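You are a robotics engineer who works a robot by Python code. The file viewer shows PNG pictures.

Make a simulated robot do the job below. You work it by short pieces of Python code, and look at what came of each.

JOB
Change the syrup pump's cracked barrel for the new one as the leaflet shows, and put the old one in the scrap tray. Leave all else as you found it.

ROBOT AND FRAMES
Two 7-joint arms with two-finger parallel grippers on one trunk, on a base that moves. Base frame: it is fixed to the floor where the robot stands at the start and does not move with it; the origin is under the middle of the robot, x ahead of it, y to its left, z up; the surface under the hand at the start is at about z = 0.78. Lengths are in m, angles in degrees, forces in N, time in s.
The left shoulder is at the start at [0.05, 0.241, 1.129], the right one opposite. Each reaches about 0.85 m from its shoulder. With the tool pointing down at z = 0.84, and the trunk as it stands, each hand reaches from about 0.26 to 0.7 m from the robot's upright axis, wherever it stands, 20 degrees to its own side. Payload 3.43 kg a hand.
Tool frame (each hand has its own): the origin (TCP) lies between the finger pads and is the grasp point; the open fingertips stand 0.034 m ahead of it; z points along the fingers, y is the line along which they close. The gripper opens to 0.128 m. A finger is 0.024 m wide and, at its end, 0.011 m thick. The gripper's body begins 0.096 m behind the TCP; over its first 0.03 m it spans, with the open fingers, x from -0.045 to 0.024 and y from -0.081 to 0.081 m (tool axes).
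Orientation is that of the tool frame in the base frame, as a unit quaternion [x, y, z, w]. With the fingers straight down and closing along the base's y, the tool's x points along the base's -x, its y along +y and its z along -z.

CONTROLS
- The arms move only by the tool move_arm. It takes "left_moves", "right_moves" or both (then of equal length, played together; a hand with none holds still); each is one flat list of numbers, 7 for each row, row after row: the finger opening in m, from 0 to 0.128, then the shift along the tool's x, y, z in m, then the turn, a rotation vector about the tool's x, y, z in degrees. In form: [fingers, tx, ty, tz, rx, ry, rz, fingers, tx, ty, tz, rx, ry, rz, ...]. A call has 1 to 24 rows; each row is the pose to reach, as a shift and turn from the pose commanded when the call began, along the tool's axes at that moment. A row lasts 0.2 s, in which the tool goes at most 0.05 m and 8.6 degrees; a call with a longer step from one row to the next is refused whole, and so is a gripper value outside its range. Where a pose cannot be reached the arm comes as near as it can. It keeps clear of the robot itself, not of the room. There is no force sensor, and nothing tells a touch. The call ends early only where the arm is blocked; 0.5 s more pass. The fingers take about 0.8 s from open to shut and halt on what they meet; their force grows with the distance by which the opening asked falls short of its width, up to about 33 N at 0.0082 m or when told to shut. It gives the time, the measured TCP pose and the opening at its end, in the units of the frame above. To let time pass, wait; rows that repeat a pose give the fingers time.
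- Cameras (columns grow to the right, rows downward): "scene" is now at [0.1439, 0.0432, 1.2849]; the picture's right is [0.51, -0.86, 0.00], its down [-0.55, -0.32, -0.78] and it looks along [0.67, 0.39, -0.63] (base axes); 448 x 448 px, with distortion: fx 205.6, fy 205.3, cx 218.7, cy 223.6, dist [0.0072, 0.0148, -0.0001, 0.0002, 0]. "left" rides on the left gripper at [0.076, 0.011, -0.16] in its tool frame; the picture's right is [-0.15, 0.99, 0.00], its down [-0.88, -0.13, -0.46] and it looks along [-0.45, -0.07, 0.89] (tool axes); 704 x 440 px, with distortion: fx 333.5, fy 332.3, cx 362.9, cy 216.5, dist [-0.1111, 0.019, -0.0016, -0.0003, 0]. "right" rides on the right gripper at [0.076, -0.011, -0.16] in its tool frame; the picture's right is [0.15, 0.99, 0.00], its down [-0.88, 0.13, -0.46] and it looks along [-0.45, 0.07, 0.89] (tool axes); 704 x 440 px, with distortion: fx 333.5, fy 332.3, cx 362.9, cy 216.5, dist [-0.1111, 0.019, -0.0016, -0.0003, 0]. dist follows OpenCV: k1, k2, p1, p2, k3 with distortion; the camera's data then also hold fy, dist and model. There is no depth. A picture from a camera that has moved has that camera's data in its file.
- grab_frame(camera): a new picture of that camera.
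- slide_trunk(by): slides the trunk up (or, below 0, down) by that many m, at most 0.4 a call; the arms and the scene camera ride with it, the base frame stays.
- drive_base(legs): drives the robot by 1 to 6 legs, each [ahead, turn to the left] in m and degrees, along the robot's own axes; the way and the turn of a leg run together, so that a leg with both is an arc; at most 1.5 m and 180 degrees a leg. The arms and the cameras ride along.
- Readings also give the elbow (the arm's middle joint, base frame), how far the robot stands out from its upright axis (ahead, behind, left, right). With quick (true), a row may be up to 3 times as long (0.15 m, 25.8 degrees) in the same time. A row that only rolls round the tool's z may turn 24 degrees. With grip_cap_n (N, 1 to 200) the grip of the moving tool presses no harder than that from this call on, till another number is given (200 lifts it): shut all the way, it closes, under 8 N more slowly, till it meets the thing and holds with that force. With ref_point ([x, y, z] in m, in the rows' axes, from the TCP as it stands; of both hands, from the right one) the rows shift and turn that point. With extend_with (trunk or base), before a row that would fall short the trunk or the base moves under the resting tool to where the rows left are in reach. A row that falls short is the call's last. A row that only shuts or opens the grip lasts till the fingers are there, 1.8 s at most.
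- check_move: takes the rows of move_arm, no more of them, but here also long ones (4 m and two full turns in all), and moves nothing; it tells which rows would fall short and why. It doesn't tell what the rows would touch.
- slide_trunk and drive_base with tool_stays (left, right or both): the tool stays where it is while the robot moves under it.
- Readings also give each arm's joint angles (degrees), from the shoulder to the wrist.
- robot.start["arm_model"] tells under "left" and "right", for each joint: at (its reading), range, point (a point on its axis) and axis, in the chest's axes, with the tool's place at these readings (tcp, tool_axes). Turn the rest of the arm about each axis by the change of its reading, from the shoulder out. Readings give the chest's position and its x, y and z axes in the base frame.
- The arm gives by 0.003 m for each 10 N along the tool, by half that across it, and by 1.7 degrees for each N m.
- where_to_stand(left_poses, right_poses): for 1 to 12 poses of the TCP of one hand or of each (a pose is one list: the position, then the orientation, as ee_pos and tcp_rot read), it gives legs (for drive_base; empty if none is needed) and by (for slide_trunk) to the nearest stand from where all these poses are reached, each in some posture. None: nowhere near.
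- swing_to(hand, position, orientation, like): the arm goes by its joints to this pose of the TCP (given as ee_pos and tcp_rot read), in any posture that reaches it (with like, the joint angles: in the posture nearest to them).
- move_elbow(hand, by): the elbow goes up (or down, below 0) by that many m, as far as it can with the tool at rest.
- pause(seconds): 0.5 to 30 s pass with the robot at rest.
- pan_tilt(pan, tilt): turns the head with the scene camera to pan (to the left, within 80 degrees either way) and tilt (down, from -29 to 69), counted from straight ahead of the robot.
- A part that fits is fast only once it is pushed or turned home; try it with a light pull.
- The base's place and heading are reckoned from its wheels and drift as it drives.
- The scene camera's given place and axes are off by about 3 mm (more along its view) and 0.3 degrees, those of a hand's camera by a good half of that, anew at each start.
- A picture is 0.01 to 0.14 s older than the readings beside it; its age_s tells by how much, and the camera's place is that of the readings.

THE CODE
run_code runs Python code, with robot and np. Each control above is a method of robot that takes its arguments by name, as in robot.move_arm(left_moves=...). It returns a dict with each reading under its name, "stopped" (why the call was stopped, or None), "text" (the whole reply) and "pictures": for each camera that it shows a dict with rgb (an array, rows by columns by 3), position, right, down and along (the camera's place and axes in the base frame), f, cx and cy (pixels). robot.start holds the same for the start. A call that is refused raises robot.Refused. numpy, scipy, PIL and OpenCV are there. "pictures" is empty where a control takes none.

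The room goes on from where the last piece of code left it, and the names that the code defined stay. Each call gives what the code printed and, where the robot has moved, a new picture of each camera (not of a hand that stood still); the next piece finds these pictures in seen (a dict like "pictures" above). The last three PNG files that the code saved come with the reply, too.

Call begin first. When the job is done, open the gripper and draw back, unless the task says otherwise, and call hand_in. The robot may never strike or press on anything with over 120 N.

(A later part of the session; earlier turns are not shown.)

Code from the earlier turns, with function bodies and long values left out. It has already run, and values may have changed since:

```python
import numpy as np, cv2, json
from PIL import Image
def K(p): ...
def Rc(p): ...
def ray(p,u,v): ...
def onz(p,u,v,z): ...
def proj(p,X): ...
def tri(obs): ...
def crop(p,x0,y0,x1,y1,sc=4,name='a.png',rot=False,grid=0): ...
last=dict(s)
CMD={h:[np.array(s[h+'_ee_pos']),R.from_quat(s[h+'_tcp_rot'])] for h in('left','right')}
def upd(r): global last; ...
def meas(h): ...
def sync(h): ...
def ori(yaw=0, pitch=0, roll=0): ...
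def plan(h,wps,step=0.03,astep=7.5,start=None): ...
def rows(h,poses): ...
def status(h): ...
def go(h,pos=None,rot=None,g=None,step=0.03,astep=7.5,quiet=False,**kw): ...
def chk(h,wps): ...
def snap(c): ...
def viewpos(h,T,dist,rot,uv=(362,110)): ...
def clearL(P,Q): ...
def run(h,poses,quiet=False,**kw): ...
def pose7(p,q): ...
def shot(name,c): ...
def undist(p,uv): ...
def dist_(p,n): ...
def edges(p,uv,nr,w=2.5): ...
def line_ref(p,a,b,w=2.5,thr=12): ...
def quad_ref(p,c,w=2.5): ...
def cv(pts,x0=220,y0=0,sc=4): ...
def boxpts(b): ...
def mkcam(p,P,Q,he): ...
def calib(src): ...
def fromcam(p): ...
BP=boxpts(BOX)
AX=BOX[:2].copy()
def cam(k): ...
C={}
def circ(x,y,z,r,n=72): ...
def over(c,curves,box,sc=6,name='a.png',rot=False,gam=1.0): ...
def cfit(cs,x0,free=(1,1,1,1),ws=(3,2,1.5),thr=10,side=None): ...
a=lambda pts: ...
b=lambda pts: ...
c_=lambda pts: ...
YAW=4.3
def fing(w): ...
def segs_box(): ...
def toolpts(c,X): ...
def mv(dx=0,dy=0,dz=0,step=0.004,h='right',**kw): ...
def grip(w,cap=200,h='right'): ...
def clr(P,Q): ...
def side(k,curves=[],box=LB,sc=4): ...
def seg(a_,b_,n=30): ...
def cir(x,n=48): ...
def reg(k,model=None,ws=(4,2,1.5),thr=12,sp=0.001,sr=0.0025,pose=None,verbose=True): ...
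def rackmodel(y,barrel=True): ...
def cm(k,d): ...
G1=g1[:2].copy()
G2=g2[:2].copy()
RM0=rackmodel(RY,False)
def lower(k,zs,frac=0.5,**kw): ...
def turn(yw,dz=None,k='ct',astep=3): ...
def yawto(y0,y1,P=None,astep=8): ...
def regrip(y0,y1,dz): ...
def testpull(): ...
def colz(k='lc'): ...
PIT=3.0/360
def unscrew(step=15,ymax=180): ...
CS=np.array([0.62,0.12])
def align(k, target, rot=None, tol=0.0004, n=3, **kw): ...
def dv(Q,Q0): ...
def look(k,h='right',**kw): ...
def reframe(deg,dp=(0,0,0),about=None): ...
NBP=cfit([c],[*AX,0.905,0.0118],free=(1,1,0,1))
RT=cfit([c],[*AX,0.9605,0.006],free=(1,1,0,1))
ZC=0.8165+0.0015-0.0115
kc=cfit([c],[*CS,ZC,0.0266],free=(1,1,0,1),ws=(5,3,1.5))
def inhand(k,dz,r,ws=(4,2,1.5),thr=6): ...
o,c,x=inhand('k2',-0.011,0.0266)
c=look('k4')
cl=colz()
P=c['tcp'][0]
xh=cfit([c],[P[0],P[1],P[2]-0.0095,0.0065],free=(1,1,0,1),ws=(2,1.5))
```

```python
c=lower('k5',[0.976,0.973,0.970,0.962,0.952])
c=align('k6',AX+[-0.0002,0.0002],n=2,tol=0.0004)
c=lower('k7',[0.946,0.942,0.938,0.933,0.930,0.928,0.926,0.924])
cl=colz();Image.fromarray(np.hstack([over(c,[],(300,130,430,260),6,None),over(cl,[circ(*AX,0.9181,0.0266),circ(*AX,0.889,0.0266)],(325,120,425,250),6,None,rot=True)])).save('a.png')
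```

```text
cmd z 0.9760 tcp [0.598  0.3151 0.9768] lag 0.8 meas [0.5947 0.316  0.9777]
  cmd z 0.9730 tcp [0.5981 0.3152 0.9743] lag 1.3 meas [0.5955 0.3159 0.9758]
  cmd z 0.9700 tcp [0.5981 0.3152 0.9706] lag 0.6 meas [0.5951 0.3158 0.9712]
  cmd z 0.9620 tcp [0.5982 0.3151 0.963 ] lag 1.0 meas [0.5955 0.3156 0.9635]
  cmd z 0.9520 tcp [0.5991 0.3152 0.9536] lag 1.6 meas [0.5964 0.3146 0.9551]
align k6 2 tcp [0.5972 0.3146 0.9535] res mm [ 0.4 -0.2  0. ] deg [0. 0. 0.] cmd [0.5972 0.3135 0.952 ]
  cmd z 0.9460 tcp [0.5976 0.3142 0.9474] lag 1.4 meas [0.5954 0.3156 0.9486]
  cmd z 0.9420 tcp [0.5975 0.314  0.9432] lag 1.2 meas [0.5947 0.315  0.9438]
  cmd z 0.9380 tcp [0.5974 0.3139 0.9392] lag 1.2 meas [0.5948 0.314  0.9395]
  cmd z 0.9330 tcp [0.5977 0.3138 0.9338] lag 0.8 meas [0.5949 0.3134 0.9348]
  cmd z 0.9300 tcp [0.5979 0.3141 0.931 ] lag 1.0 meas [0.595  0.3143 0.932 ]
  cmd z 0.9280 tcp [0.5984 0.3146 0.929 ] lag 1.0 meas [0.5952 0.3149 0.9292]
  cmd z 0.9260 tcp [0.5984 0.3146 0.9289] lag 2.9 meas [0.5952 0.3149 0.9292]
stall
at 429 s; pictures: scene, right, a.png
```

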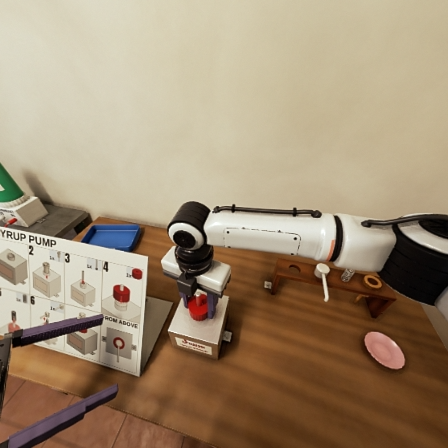

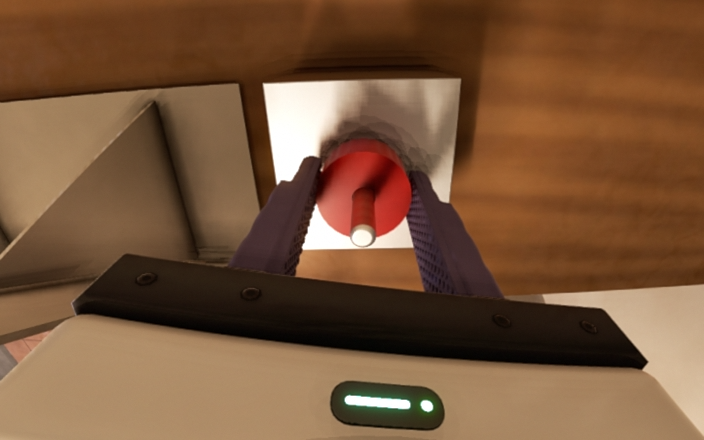

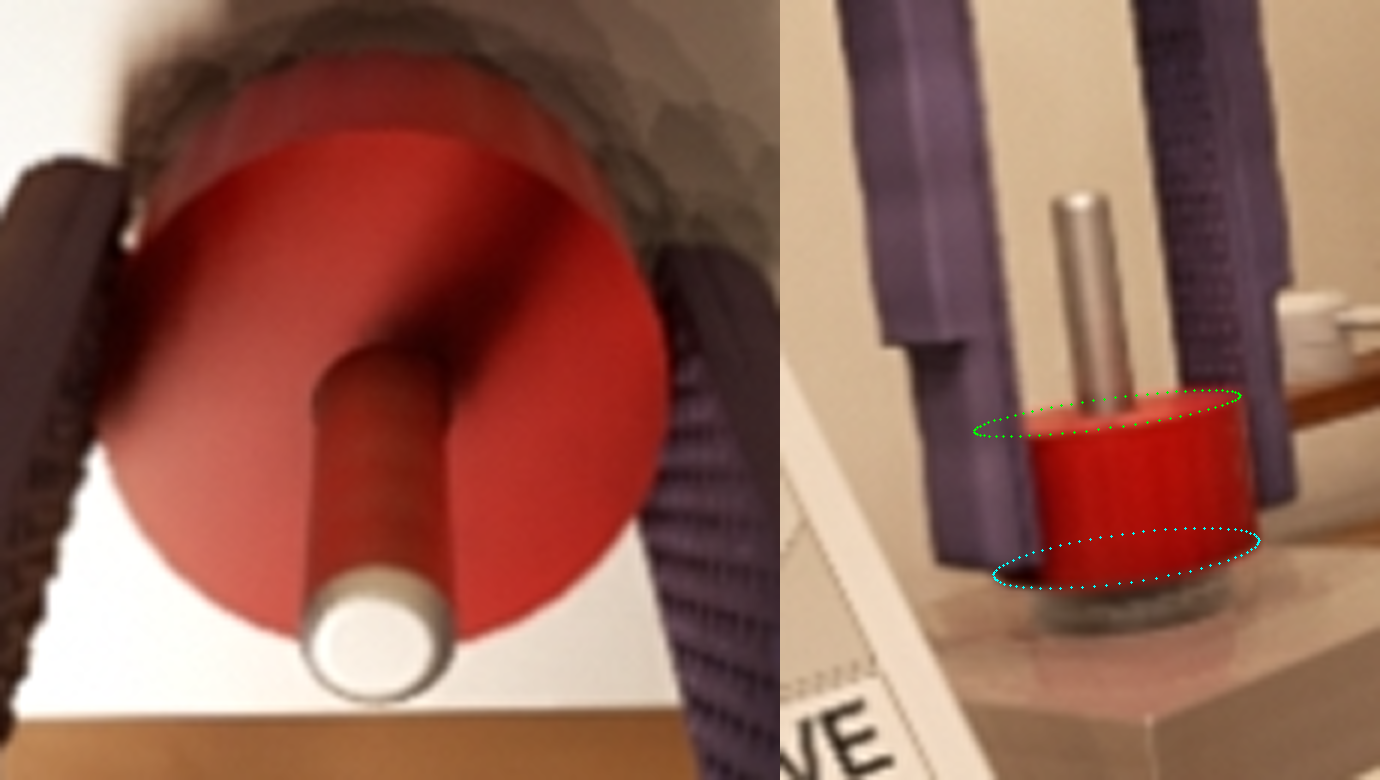

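```python
CXY=np.array([0.5975,0.3139]);ZS=0.9289
def screw(y0,y1,zstart,step=20,press=0.0018,lim=1.0,astep=4):
    ys=list(np.arange(y0-step,y1,-step))+[y1]
    for yw in ys:
        z=zstart-(y0-yw)*PIT/1000-press
        go('right',[*CXY,z],ori(YAW+yw),astep=astep,quiet=True);c=look('kt',verbose=False);P,Q=CMD['right']
        e=dv(c['tcp'][1],Q);print('yaw',yw,'tcp',c['tcp'][0],'lag mm',((c['tcp'][0]-P)*1000).round(1),'deg',e,'grip',last['right_grip_width'])
        if e[2]>lim: print('torque');break
    return yw,c
yw,c=screw(170,0,ZS);done=170-yw;z0=c['tcp'][0][2]
go('right',[*CXY,z0+0.002],step=0.001,quiet=True);c=look('kp');print('moved',(c['tcp'][0][2]-z0)*1000)
```

```text
yaw 150 tcp [0.5984 0.3144 0.9291] lag mm [0.9 0.5 2.1] deg [-0.01 -0.04  0.37] grip 0.0533
yaw 130 tcp [0.5983 0.314  0.929 ] lag mm [0.8 0.1 2.2] deg [ 0.05 -0.12  0.08] grip 0.0533
yaw 110 tcp [0.5983 0.3138 0.9287] lag mm [ 0.8 -0.1  2.1] deg [ 0.05 -0.06 -0.1 ] grip 0.0533
yaw 90 tcp [0.5982 0.3137 0.9285] lag mm [ 0.7 -0.2  2.1] deg [0.05 0.01 0.03] grip 0.0533
yaw 70 tcp [0.5979 0.3137 0.9281] lag mm [ 0.4 -0.2  1.8] deg [ 0.   -0.08  0.11] grip 0.0533
yaw 50 tcp [0.5979 0.3138 0.9278] lag mm [ 0.4 -0.1  1.7] deg [-0.02 -0.05  0.19] grip 0.0533
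yaw 30 tcp [0.5979 0.3139 0.9276] lag mm [ 0.4 -0.   1.7] deg [ 0.02 -0.09  0.16] grip 0.0533
yaw 10 tcp [0.5977 0.314  0.9273] lag mm [0.2 0.1 1.6] deg [-0.11 -0.08  0.21] grip 0.0533
yaw 0 tcp [0.5977 0.314  0.9271] lag mm [0.2 0.1 1.5] deg [-0.07 -0.    0.19] grip 0.0533
reg kp tcp [0.5976 0.314  0.9272] -cmd mm [ 0.1  0.1 -1.9] deg [0.02 0.01 0.05]
moved 0.05963797726515896
at 441 s; pictures: scene, right
```

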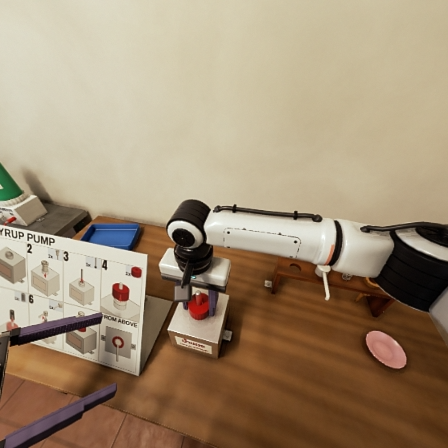

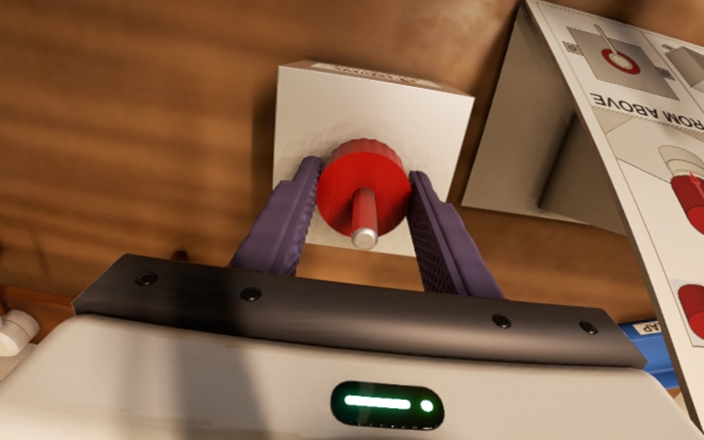

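```python
CXY=np.array([0.5977,0.3140])
def rewind(y0,y1):
    go('right',[*CXY,C['kt']['tcp'][0][2]-0.0003],step=0.002,quiet=True);go('right',g=0.07,grip_cap_n=200,quiet=True);go('right',g=0.07,quiet=True)
    yawto(y0,y1,[*CXY,0.9280-done*PIT/1000]);grip(0.0);c=look('kr');return c['tcp'][0][2]
for i in range(4):
    zs=rewind(0,180);yw,c=screw(180,0,zs,step=45,press=0.001,astep=5);done+=180-yw;print('DONE',done)
    if yw>0: break
cl=colz();over(cl,[circ(*AX,0.9091,0.0266),circ(*AX,0.880,0.0266)],(325,120,425,250),7,'a.png',rot=True);0
```

```text
right t 449.4 pos [0.5956 0.3138 0.9288] err mm [-2.1 -0.2  2.2] deg [ 0.1 -0.5 -0.2] grip 0.053 J [86.0, -5.1, -96.0, 81.8, 86.5, -83.8, -89.3]
reg kr tcp [0.5979 0.3146 0.9271] -cmd mm [0.2 0.6 0.5] deg [ 0.06 -0.18 -0.11]
yaw 135 tcp [0.5981 0.3143 0.9269] lag mm [0.4 0.3 1.2] deg [-0.08 -0.06  0.04] grip 0.053
yaw 90 tcp [0.5981 0.314  0.9266] lag mm [0.4 0.  1.3] deg [0.04 0.03 0.06] grip 0.053
yaw 45 tcp [0.5982 0.3142 0.9258] lag mm [0.5 0.2 0.8] deg [-0.04  0.02 -0.04] grip 0.053
yaw 0 tcp [0.5979 0.3139 0.9252] lag mm [ 0.2 -0.1  0.7] deg [ 0.01 -0.03 -0.04] grip 0.053
DONE 350
right t 466.0 pos [0.595  0.3156 0.9266] err mm [-2.7  1.6  1.5] deg [0.3 0.  0.2] grip 0.053 J [85.5, -4.9, -95.6, 81.7, 86.3, -83.9, -89.5]
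reg kr tcp [0.5971 0.3145 0.9262] -cmd mm [-0.6  0.5  1.1] deg [0.18 0.16 0.01]
yaw 135 tcp [0.5975 0.3148 0.926 ] lag mm [-0.2  0.8  1.2] deg [0.13 0.01 0.21] grip 0.053
yaw 90 tcp [0.598  0.3148 0.9258] lag mm [0.3 0.8 1.4] deg [ 0.04 -0.14  0.08] grip 0.053
yaw 45 tcp [0.5986 0.3148 0.925 ] lag mm [0.9 0.8 1. ] deg [ 0.03 -0.21 -0.04] grip 0.053
yaw 0 tcp [0.5987 0.314  0.9245] lag mm [1.  0.  0.8] deg [-0.06 -0.3  -0.02] grip 0.053
DONE 530
right t 483.1 pos [0.5954 0.3146 0.9251] err mm [-2.3  0.6  1.5] deg [ 0.4 -0.3  0.1] grip 0.053 J [84.6, -4.8, -95.1, 81.9, 84.9, -84.4, -89.4]
reg kr tcp [0.5979 0.3146 0.9239] -cmd mm [0.2 0.6 0.3] deg [ 0.2  -0.09  0.  ]
yaw 135 tcp [0.598  0.3144 0.9237] lag mm [0.3 0.4 1.2] deg [-0.05 -0.28  0.21] grip 0.053
yaw 90 tcp [0.598  0.3141 0.9233] lag mm [0.3 0.1 1.2] deg [-0.01 -0.15 -0.14] grip 0.0533
yaw 45 tcp [0.5981 0.3142 0.9227] lag mm [0.4 0.2 0.9] deg [ 0.02 -0.22  0.12] grip 0.0533
yaw 0 tcp [0.5979 0.3139 0.9221] lag mm [ 0.2 -0.1  0.7] deg [-0.07 -0.23  0.04] grip 0.0531
DONE 710
right t 499.6 pos [0.5954 0.3142 0.9234] err mm [-2.3  0.2  1.3] deg [ 0.2 -0.1 -0.1] grip 0.0529 J [85.1, -4.8, -94.8, 81.9, 85.5, -84.7, -89.4]
reg kr tcp [0.5983 0.3147 0.9229] -cmd mm [0.6 0.7 0.9] deg [ 0.11  0.04 -0.11]
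yaw 135 tcp [0.5983 0.314  0.9229] lag mm [0.6 0.  1.3] deg [ 0.05 -0.22  0.03] grip 0.0529
yaw 90 tcp [0.5981 0.3137 0.9224] lag mm [ 0.4 -0.3  1.3] deg [-0.06 -0.09 -0.03] grip 0.0529
yaw 45 tcp [0.5979 0.314  0.9217] lag mm [ 0.2 -0.   0.9] deg [-0.25 -0.07  0.02] grip 0.053
yaw 0 tcp [0.5976 0.3141 0.9213] lag mm [-0.1  0.1  0.8] deg [-0.44  0.03 -0.22] grip 0.053
DONE 890
at 508 s; pictures: scene, right, a.png
```

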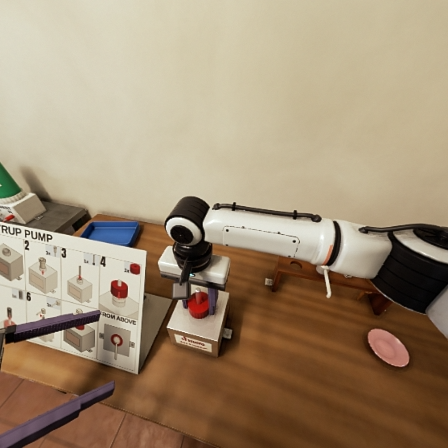

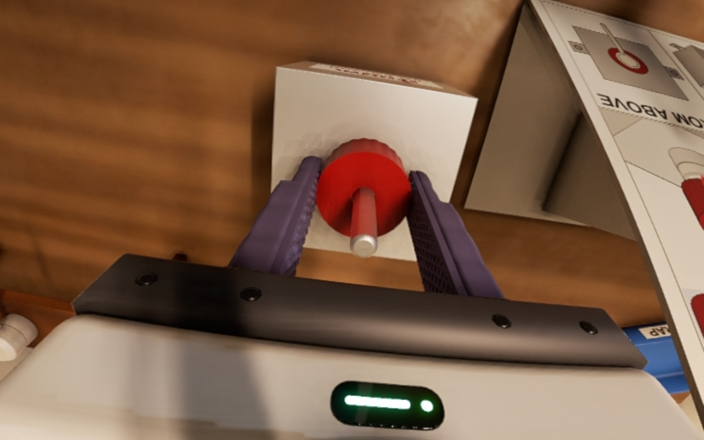

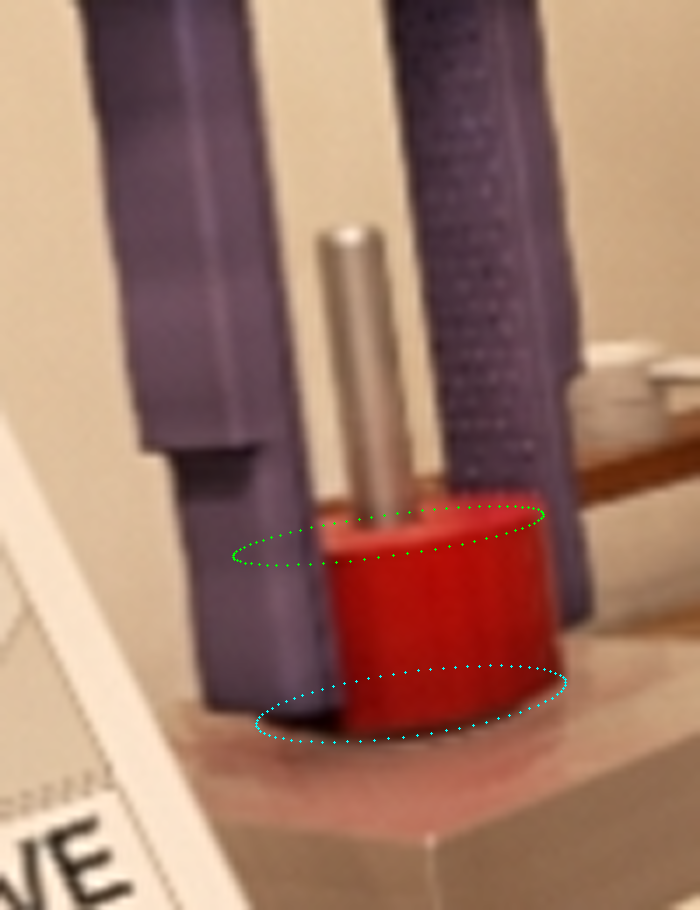

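```python
zs=rewind(0,130);yw,c=screw(130,0,zs,step=33,press=0.001,astep=5);done+=130-yw;print('DONE',done)
zs=rewind(0,130);yw,c=screw(130,40,zs,step=6,press=0.001,astep=2,lim=0.6);print('DONE',done+130-yw)
over(c,[],(305,125,425,265),6,'a.png');0
```

```text
right t 515.0 pos [0.5959 0.3153 0.9211] err mm [-1.8  1.3  0.5] deg [ 0.3 -0.2  0.2] grip 0.053 J [83.6, -4.9, -93.9, 81.6, 83.9, -85.5, -39.7]
reg kr tcp [0.5978 0.3146 0.9212] -cmd mm [0.1 0.6 0.6] deg [ 0.15 -0.06  0.12]
yaw 97 tcp [0.5979 0.3145 0.9207] lag mm [0.2 0.5 0.8] deg [ 0.04 -0.14  0.09] grip 0.053
yaw 64 tcp [0.5983 0.3146 0.9202] lag mm [0.6 0.6 0.6] deg [-0.11 -0.06  0.13] grip 0.053
yaw 31 tcp [0.5985 0.3144 0.9199] lag mm [0.8 0.4 0.5] deg [-0.15 -0.06 -0.1 ] grip 0.053
yaw 0 tcp [0.5983 0.3142 0.9194] lag mm [0.6 0.2 0.3] deg [-0.43 -0.08 -0.12] grip 0.053
DONE 1020
right t 529.0 pos [0.5956 0.3149 0.9212] err mm [-2.1  0.9  1.7] deg [ 0.3 -0.1  0.2] grip 0.0528 J [82.6, -4.8, -93.8, 81.4, 83.0, -85.5, -39.9]
reg kr tcp [0.598  0.3144 0.9204] -cmd mm [0.3 0.4 0.9] deg [0.19 0.   0.13]
yaw 124 tcp [0.598  0.3144 0.9203] lag mm [0.3 0.4 0.9] deg [0.25 0.04 0.05] grip 0.0528
yaw 118 tcp [0.5981 0.3143 0.9202] lag mm [0.4 0.3 0.9] deg [0.24 0.02 0.05] grip 0.0528
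yaw 112 tcp [0.5981 0.3143 0.9202] lag mm [0.4 0.3 0.9] deg [ 0.24  0.03 -0.02] grip 0.0528
yaw 106 tcp [0.598  0.3142 0.9201] lag mm [0.3 0.2 0.9] deg [ 0.22 -0.06  0.1 ] grip 0.0528
yaw 100 tcp [0.598  0.3142 0.92  ] lag mm [0.3 0.2 0.9] deg [ 0.25 -0.11  0.21] grip 0.0528
yaw 94 tcp [0.5981 0.3142 0.9199] lag mm [0.4 0.2 0.8] deg [ 0.16 -0.03  0.2 ] grip 0.0528
yaw 88 tcp [0.598  0.3142 0.9198] lag mm [0.3 0.2 0.7] deg [ 0.16 -0.09  0.09] grip 0.0528
yaw 82 tcp [0.5981 0.3143 0.9198] lag mm [0.4 0.3 0.8] deg [ 0.12 -0.14  0.14] grip 0.0528
yaw 76 tcp [0.5982 0.3142 0.9197] lag mm [0.5 0.2 0.7] deg [ 0.12 -0.08  0.23] grip 0.0528
yaw 70 tcp [0.5981 0.3143 0.9196] lag mm [0.4 0.3 0.7] deg [ 0.04 -0.14  0.32] grip 0.0528
yaw 64 tcp [0.5981 0.3143 0.9195] lag mm [0.4 0.3 0.6] deg [ 0.02 -0.14  0.42] grip 0.0528
yaw 58 tcp [0.5981 0.3143 0.9194] lag mm [0.4 0.3 0.6] deg [ 0.02 -0.19  0.92] grip 0.0528
torque
DONE 1092
at 540 s; pictures: scene, right, a.png
```

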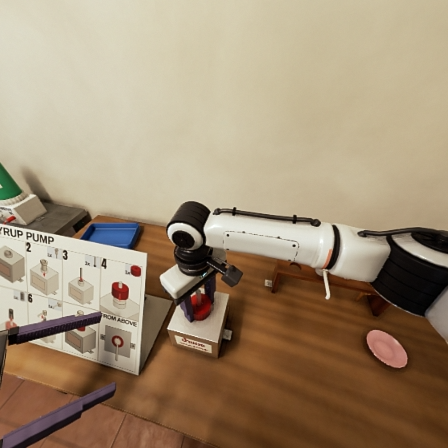

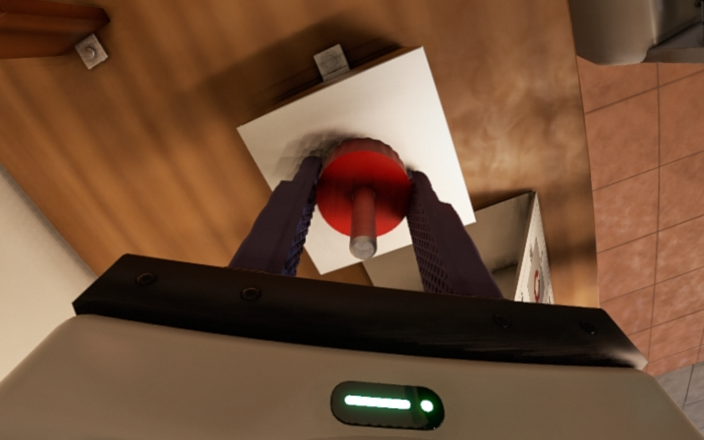

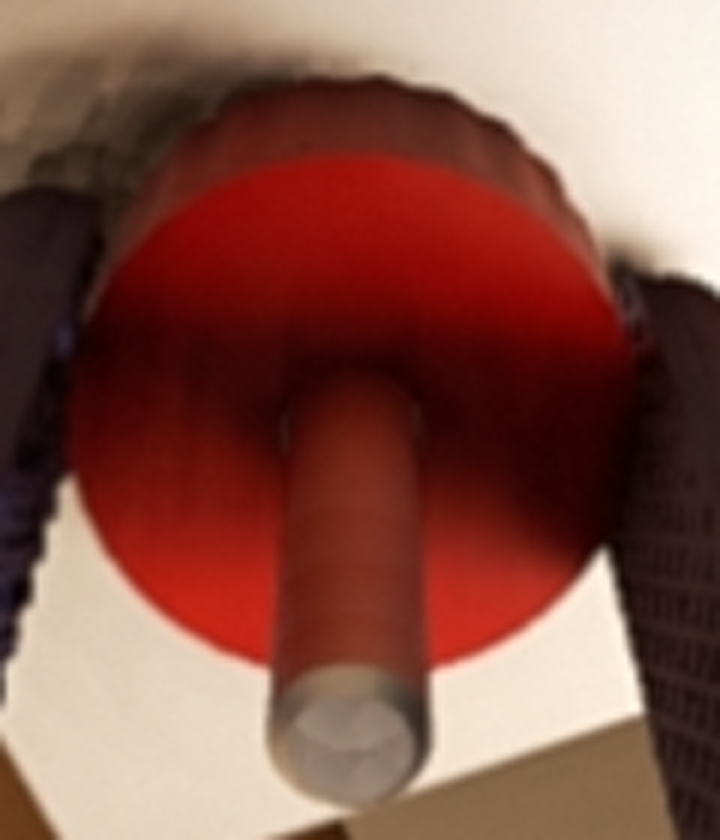

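```python
yw0=yw
for i in range(6):
    yw-=1.5
    go('right',None,ori(YAW+yw),astep=0.75,quiet=True);c=look('kt',verbose=False);e=dv(c['tcp'][1],CMD['right'][1]);print(yw,e,'actual',yw+e[2],last['right_grip_width'])
    if e[2]>1.35: break
cl=colz();Image.fromarray(np.hstack([over(c,[],(300,130,430,260),6,None),over(cl,[circ(*AX,0.9091,0.0266),circ(*AX,0.880,0.0266)],(325,120,425,250),6,None,rot=True)])).save('a.png')
```

```text
56.5 [-0.05 -0.23  1.34] actual 57.84 0.0528
55.0 [ 0.07 -0.28  1.16] actual 56.16 0.0528
53.5 [-0.02 -0.33  1.46] actual 54.96 0.0528
at 541 s; pictures: scene, right, a.png
```

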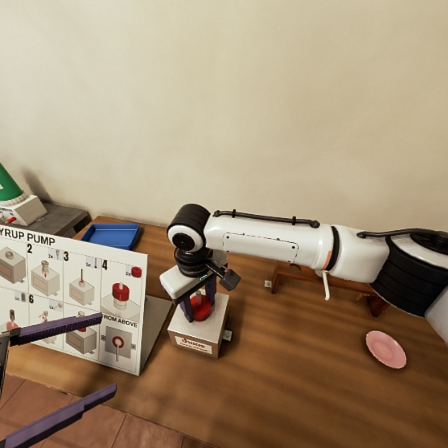

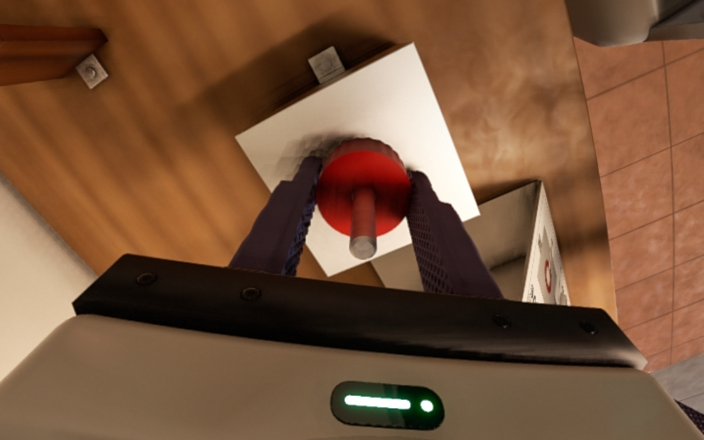

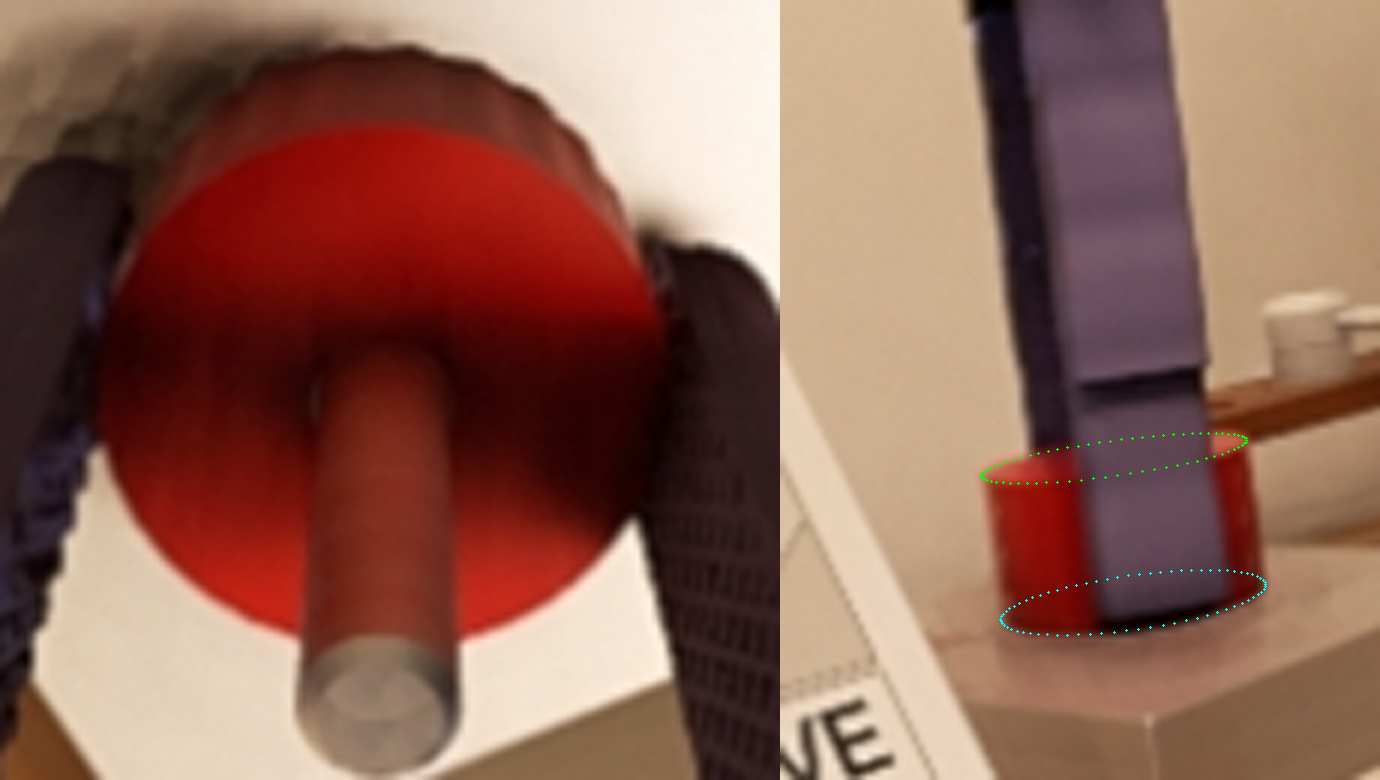

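```python
go('right',None,ori(YAW+yw+1.2),quiet=True);go('right',g=0.072,quiet=True);go('right',g=0.072,quiet=True)
go('right',[*AX,1.015],step=0.015,quiet=True);yawto(yw,0);c=look('k9')
cc=cfit([c],[*AX,0.9091,0.0266],free=(1,1,0,1));cur5=[circ(*AX,0.9091,0.0266),circ(*AX,0.9605,0.006,24)]
Image.fromarray(np.hstack([over(c,cur5,(320,105,410,205),8,None),over(colz(),cur5,(335,130,415,230),8,None,rot=True)])).save('a.png')
run('right',plan('right',[([0.72,0.08,1.02],None,0.038),([*G2,1.0],),([*G2,0.97],)],step=0.025));c=look('t0',model=RM0,thr=4)
sp=cfit([c],[*G2,0.924,0.010],free=(1,1,0,1),ws=(2,1.5));over(c,[circ(*sp,24)],(320,120,410,210),8,'b.png');0
```

```text
reg k9 tcp [0.598  0.3142 1.0152] -cmd mm [ 0.2 -0.1  0.2] deg [ 0.19 -0.08 -0.27]
circle [0.5978 0.3142 0.9091 0.0267] n 70 inl 66
right t 551.0 pos [ 0.8121 -0.0373  0.97  ] err mm [-2.8 -0.7  0. ] deg [ 0.4 -0.2 -0.3] grip 0.0378 J [80.2, 39.9, -78.4, 74.6, 81.4, -92.6, 37.5]
reg t0 tcp [ 0.815  -0.0384  0.9701] -cmd mm [ 0.1 -1.8  0.1] deg [ 0.11 -0.02 -0.17]
circle [ 0.8146 -0.0367  0.924   0.0099] n 70 inl 65
at 551 s; pictures: scene, right, a.png, b.png
```

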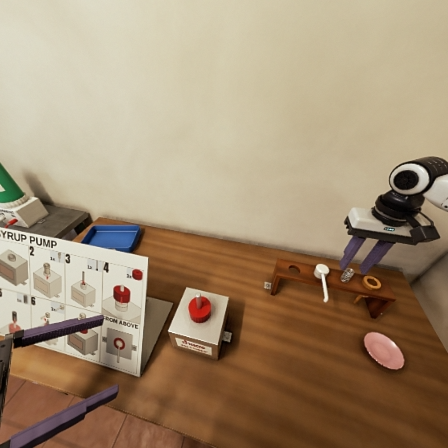

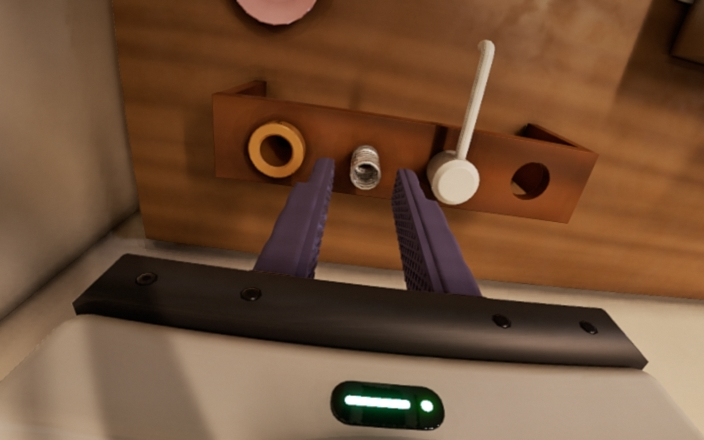

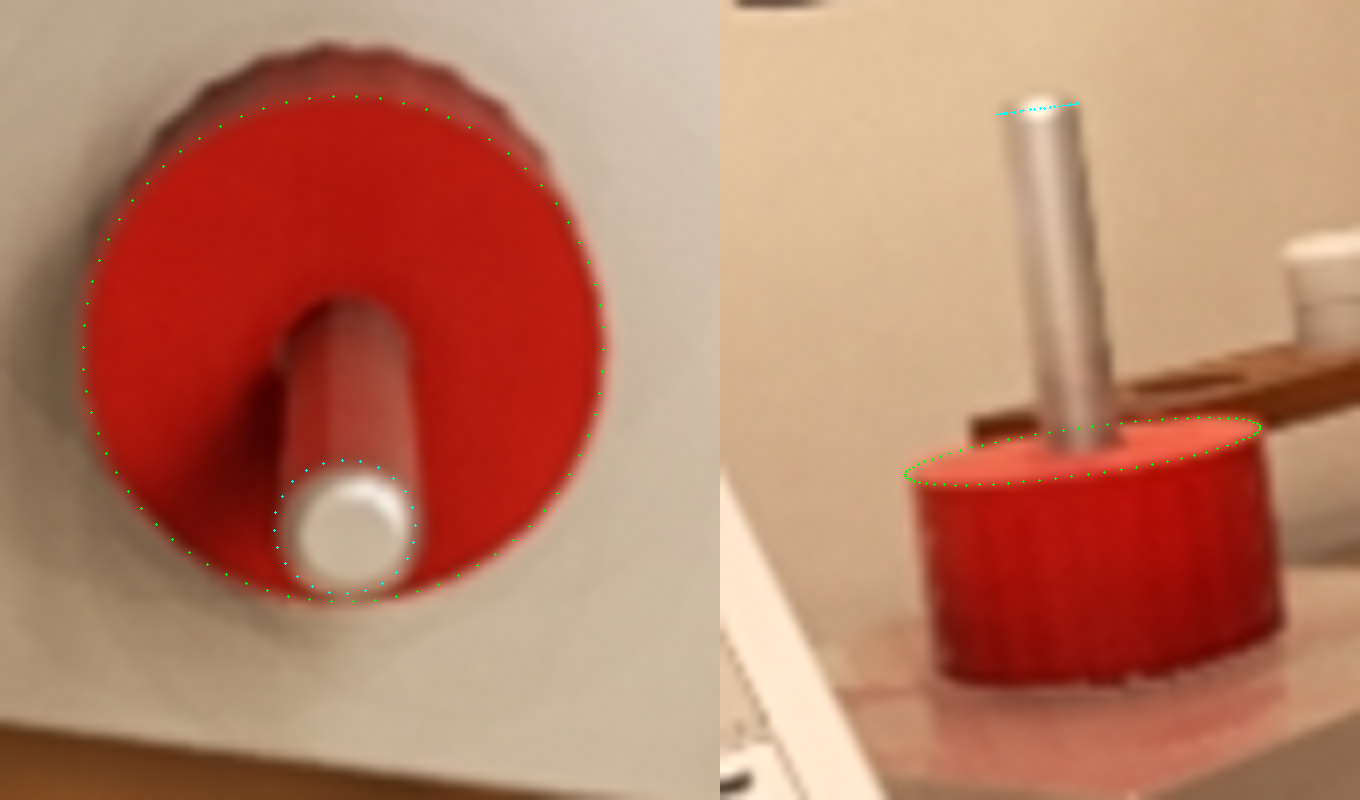

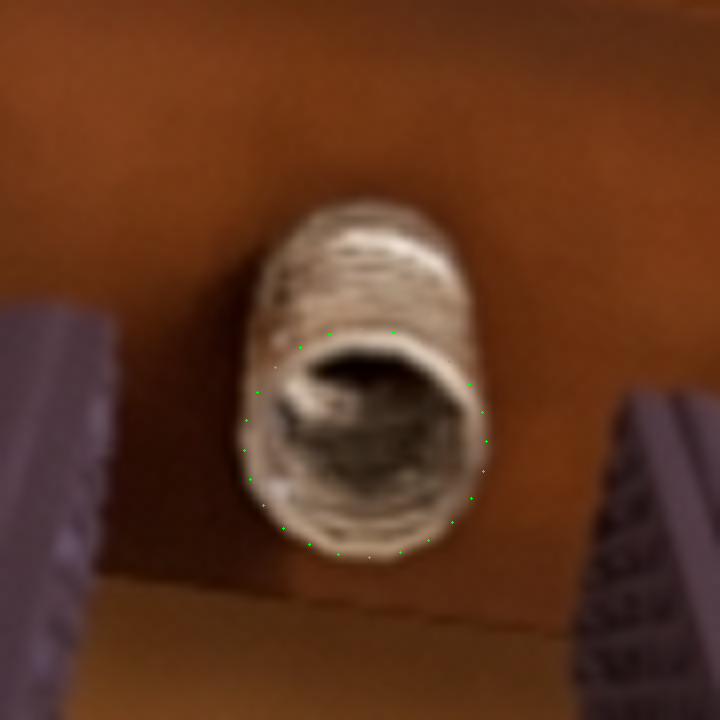

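```python
T=sp[:2]-[0,0.0003]
go('right',[T[0],T[1]+0.001,0.930],step=0.008,quiet=True);c=align('t1',T,model=RM0,thr=4,n=2)
grip(0.0,cap=12);c=look('t2',model=RM0,thr=4);zg=c['tcp'][0][2]
mv(dz=20,step=0.005,quiet=True);mv(dz=70,step=0.015,quiet=True)
RODXY=AX+[0.0001,0.0006]
run('right',plan('right',[([0.72,0.08,1.03],),([*AX,1.03],),([RODXY[0],RODXY[1]-0.0005,1.013],)],step=0.02));c=look('t3');cl=colz()
P=c['tcp'][0];dzs=0.8855-zg
st=cfit([c],[P[0],P[1],P[2]+dzs+0.0385,0.010],free=(1,1,0,1),ws=(2,1.5));print('spring top in hand',(st[:3]-P)*1000)
cur6=[circ(*st,24),circ(st[0],st[1],P[2]+dzs,0.010,24),circ(*RODXY,0.9605,0.006,24)]
Image.fromarray(np.hstack([over(c,cur6,(325,130,405,230),8,None),over(cl,cur6,(340,170,420,270),8,None,rot=True)])).save('a.png')
```

```text
align t1 2 tcp [ 0.8136 -0.0366  0.9313] res mm [ 1.  -0.4  0. ] deg [0. 0. 0.] cmd [ 0.8141 -0.0358  0.93  ]
right t 556.4 pos [ 0.8113 -0.0343  0.9319] err mm [-2.8  1.5  1.9] deg [ 0.4 -0.4 -0.3] grip 0.02 J [76.3, 39.3, -79.1, 73.8, 79.2, -88.6, 37.3]
reg t2 tcp [ 0.8145 -0.0359  0.9303] -cmd mm [ 0.4 -0.1  0.3] deg [ 0.27 -0.22 -0.24]
right t 564.1 pos [0.595  0.3143 1.0154] err mm [-2.9 -0.   2.4] deg [ 0.2 -0.4 -0.3] grip 0.02 J [84.7, -5.3, -81.0, 82.9, 83.2, -98.6, 91.0]
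reg t3 tcp [0.5978 0.3142 1.0133] -cmd mm [-0.1 -0.2  0.3] deg [ 0.12 -0.18 -0.26]
circle [0.5975 0.3142 1.007  0.0094] n 67 inl 50
spring top in hand [-0.2424 -0.0084 -6.2842]
at 564 s; pictures: scene, right, a.png
```

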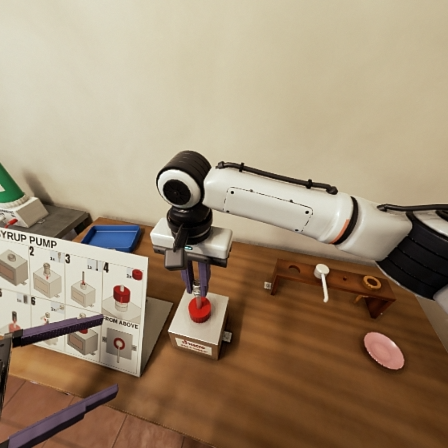

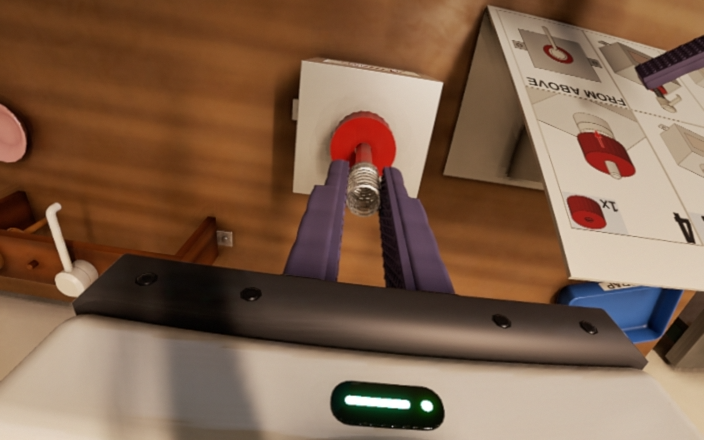

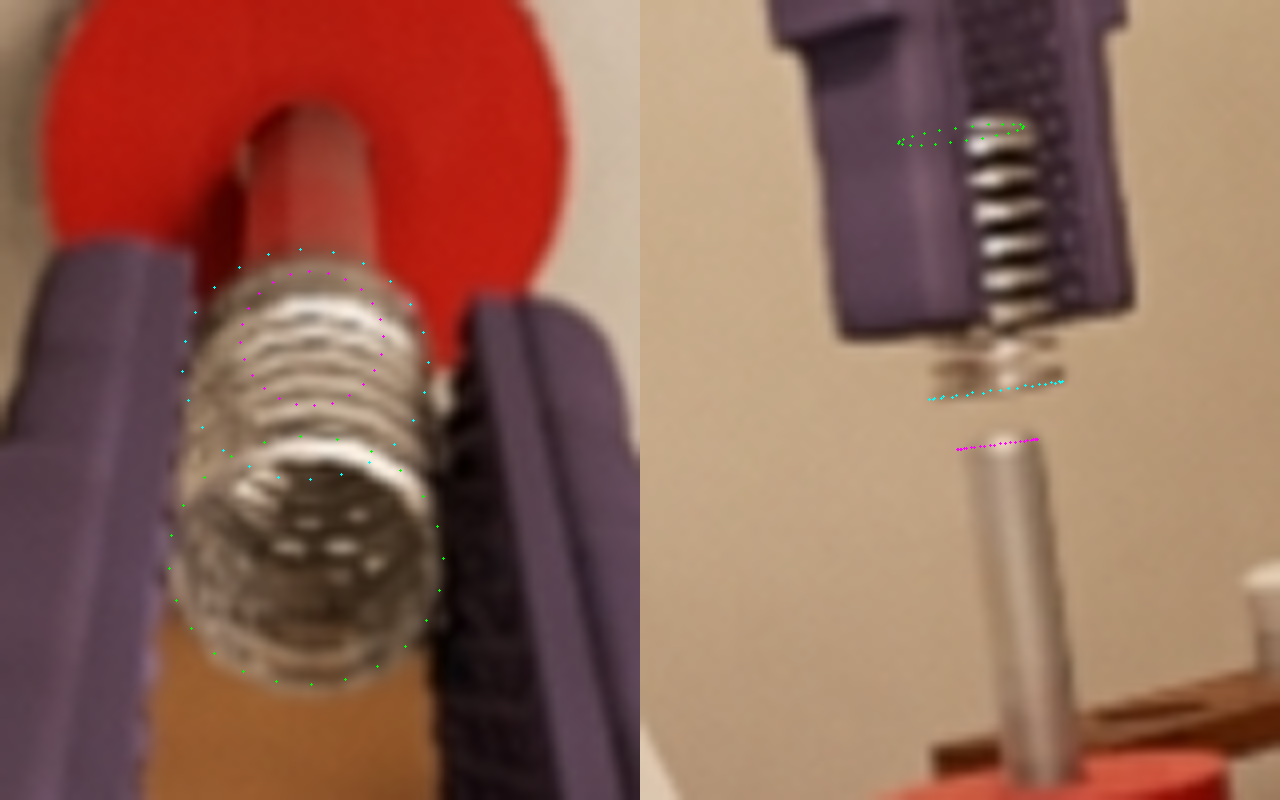

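```python
mv(0.2,0.3,0,quiet=True)
c=lower('t4',[1.006,1.002,0.997,0.985,0.970,0.959,0.956,0.954,0.952,0.950])
print('spring bottom z',c['tcp'][0][2]+dzs)
assert c['tcp'][0][2]<0.957
mv(dz=1.5,quiet=True);grip(0.038,cap=12);mv(dz=60,step=0.012,quiet=True);c=look('t5');cl=colz()
cur7=[circ(*AX,0.948,0.010,24),circ(*RODXY,0.9605,0.006,24),circ(*RODXY,0.962,0.0045,24)]
Image.fromarray(np.hstack([over(c,cur7,(330,115,400,195),10,None),over(cl,cur7,(335,130,415,230),8,None,rot=True)])).save('a.png')
```

```text
cmd z 1.0060 tcp [0.598  0.3152 1.0059] lag -0.1 meas [0.5954 0.3148 1.0059]
  cmd z 1.0020 tcp [0.5979 0.3152 1.002 ] lag -0.0 meas [0.5949 0.3166 1.0036]
  cmd z 0.9970 tcp [0.5978 0.3148 0.9971] lag 0.1 meas [0.5959 0.3157 0.9988]
  cmd z 0.9850 tcp [0.5979 0.3151 0.9854] lag 0.4 meas [0.5962 0.3158 0.987 ]
  cmd z 0.9700 tcp [0.5977 0.3151 0.97  ] lag 0.0 meas [0.5953 0.3167 0.9709]
  cmd z 0.9590 tcp [0.5983 0.3154 0.9599] lag 0.9 meas [0.5952 0.3154 0.96  ]
  cmd z 0.9560 tcp [0.5982 0.3153 0.9571] lag 1.1 meas [0.5957 0.3167 0.9581]
  cmd z 0.9540 tcp [0.5981 0.3155 0.9545] lag 0.5 meas [0.5959 0.3168 0.9552]
  cmd z 0.9520 tcp [0.5981 0.3154 0.954 ] lag 2.0 meas [0.5959 0.3169 0.9548]
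stall
spring bottom z 0.9092109238930147
right t 575.4 pos [0.5959 0.3169 0.9548] err mm [-2.2  2.3  1.3] deg [ 0.2 -0.3 -0.3] grip 0.0379 J [79.0, -5.1, -85.5, 82.0, 78.0, -93.6, 90.0]
reg t5 tcp [0.5982 0.3149 1.0135] -cmd mm [0.2 0.3 0. ] deg [ 0.21 -0.14 -0.26]
at 577 s; pictures: scene, right, a.png
```

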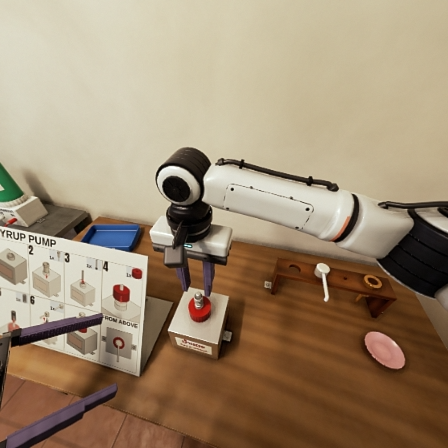

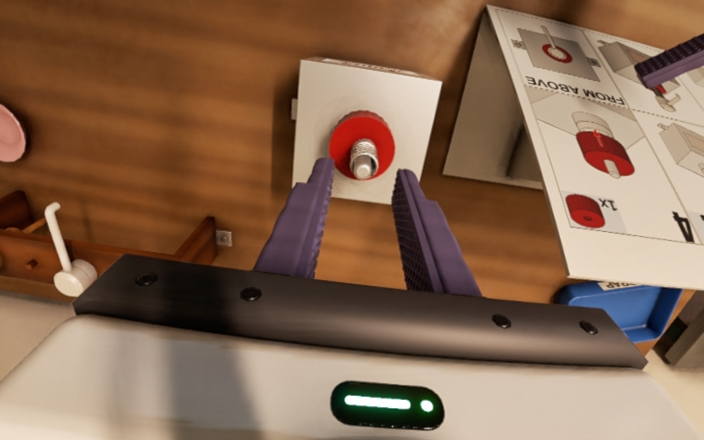

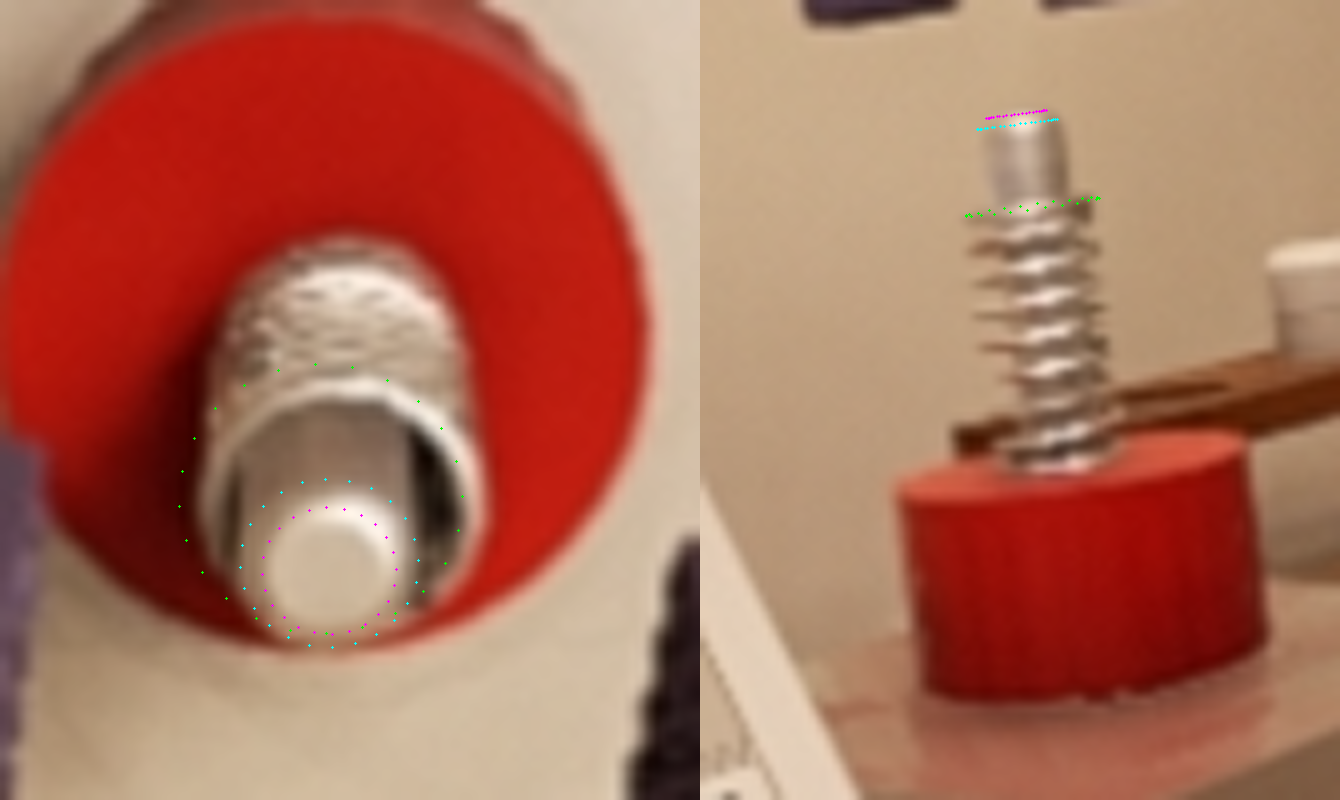

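```python
RODXY=np.array([0.5981,0.3148])
run('right',plan('right',[([*AX,1.025],None,0.05),([0.72,0.13,1.025],),([*G1,1.0],),([*G1,0.97],)],step=0.025));c=look('u0',model=RM0,thr=4)
hh=cfit([c],[0.81,0.0282,0.9228-0.0106,0.0168],free=(1,1,0,1),ws=(3,2,1.5))
T=hh[:2]+[0.0003,-0.0003]
go('right',[T[0],T[1]+0.001,0.9222],step=0.008,quiet=True);c=align('u1',T,model=RM0,thr=4,n=2)
grip(0.0);c=look('u2',model=RM0,thr=4);zg=c['tcp'][0][2]
mv(dz=18,step=0.004,quiet=True);mv(dz=80,step=0.015,quiet=True)
run('right',plan('right',[([0.72,0.13,1.03],),([*AX,1.03],),([*RODXY,1.008],)],step=0.02));c=look('u3');cl=colz()
P=c['tcp'][0];dzh=0.9228-0.0106-zg
h2=cfit([c],[P[0],P[1],P[2]+dzh,0.0168],free=(1,1,0,1));print('head in hand',(h2[:3]-P)*1000)
cur8=[circ(*h2,36),circ(h2[0],h2[1],h2[2]-0.0274,0.0168,36),circ(*RODXY,0.9605,0.006,24)]
Image.fromarray(np.hstack([over(c,cur8,(325,130,405,230),8,None),over(cl,cur8,(340,170,420,270),8,None,rot=True)])).save('a.png')
```

```text
right t 580.7 pos [0.806  0.0284 0.9717] err mm [-3.4  0.3  1.7] deg [ 0.2 -0.2 -0.1] grip 0.0499 J [80.6, 31.9, -78.8, 73.3, 80.5, -93.3, 43.8]
reg u0 tcp [0.8103 0.0277 0.9702] -cmd mm [ 0.9 -0.3  0.2] deg [ 0.01 -0.1   0.02]
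circle [0.81   0.0281 0.9122 0.0169] n 71 inl 69
align u1 1 tcp [0.8104 0.0275 0.9222] res mm [-0.1  0.3  0. ] deg [0. 0. 0.] cmd [0.8105 0.0282 0.9222]
right t 584.0 pos [0.8077 0.0283 0.9231] err mm [-2.8  0.1  0.9] deg [ 0.2 -0.2 -0.1] grip 0.0319 J [76.9, 31.4, -81.3, 71.7, 78.8, -87.8, 43.1]
reg u2 tcp [0.8104 0.0278 0.922 ] -cmd mm [-0.1 -0.5 -0.2] deg [-0.04 -0.03 -0.  ]
right t 591.5 pos [0.5962 0.317  1.009 ] err mm [-1.9  2.2  1. ] deg [ 0.4 -0.2  0.1] grip 0.0319 J [84.2, -5.4, -81.4, 82.6, 82.7, -98.1, 90.5]
reg u3 tcp [0.5981 0.3156 1.0079] -cmd mm [ 0.   0.8 -0.1] deg [ 0.19 -0.03  0.06]
circle [0.5976 0.3161 0.9981 0.0167] n 66 inl 48
head in hand [-0.5787  0.4962 -9.7779]
at 591 s; pictures: scene, right, a.png
```

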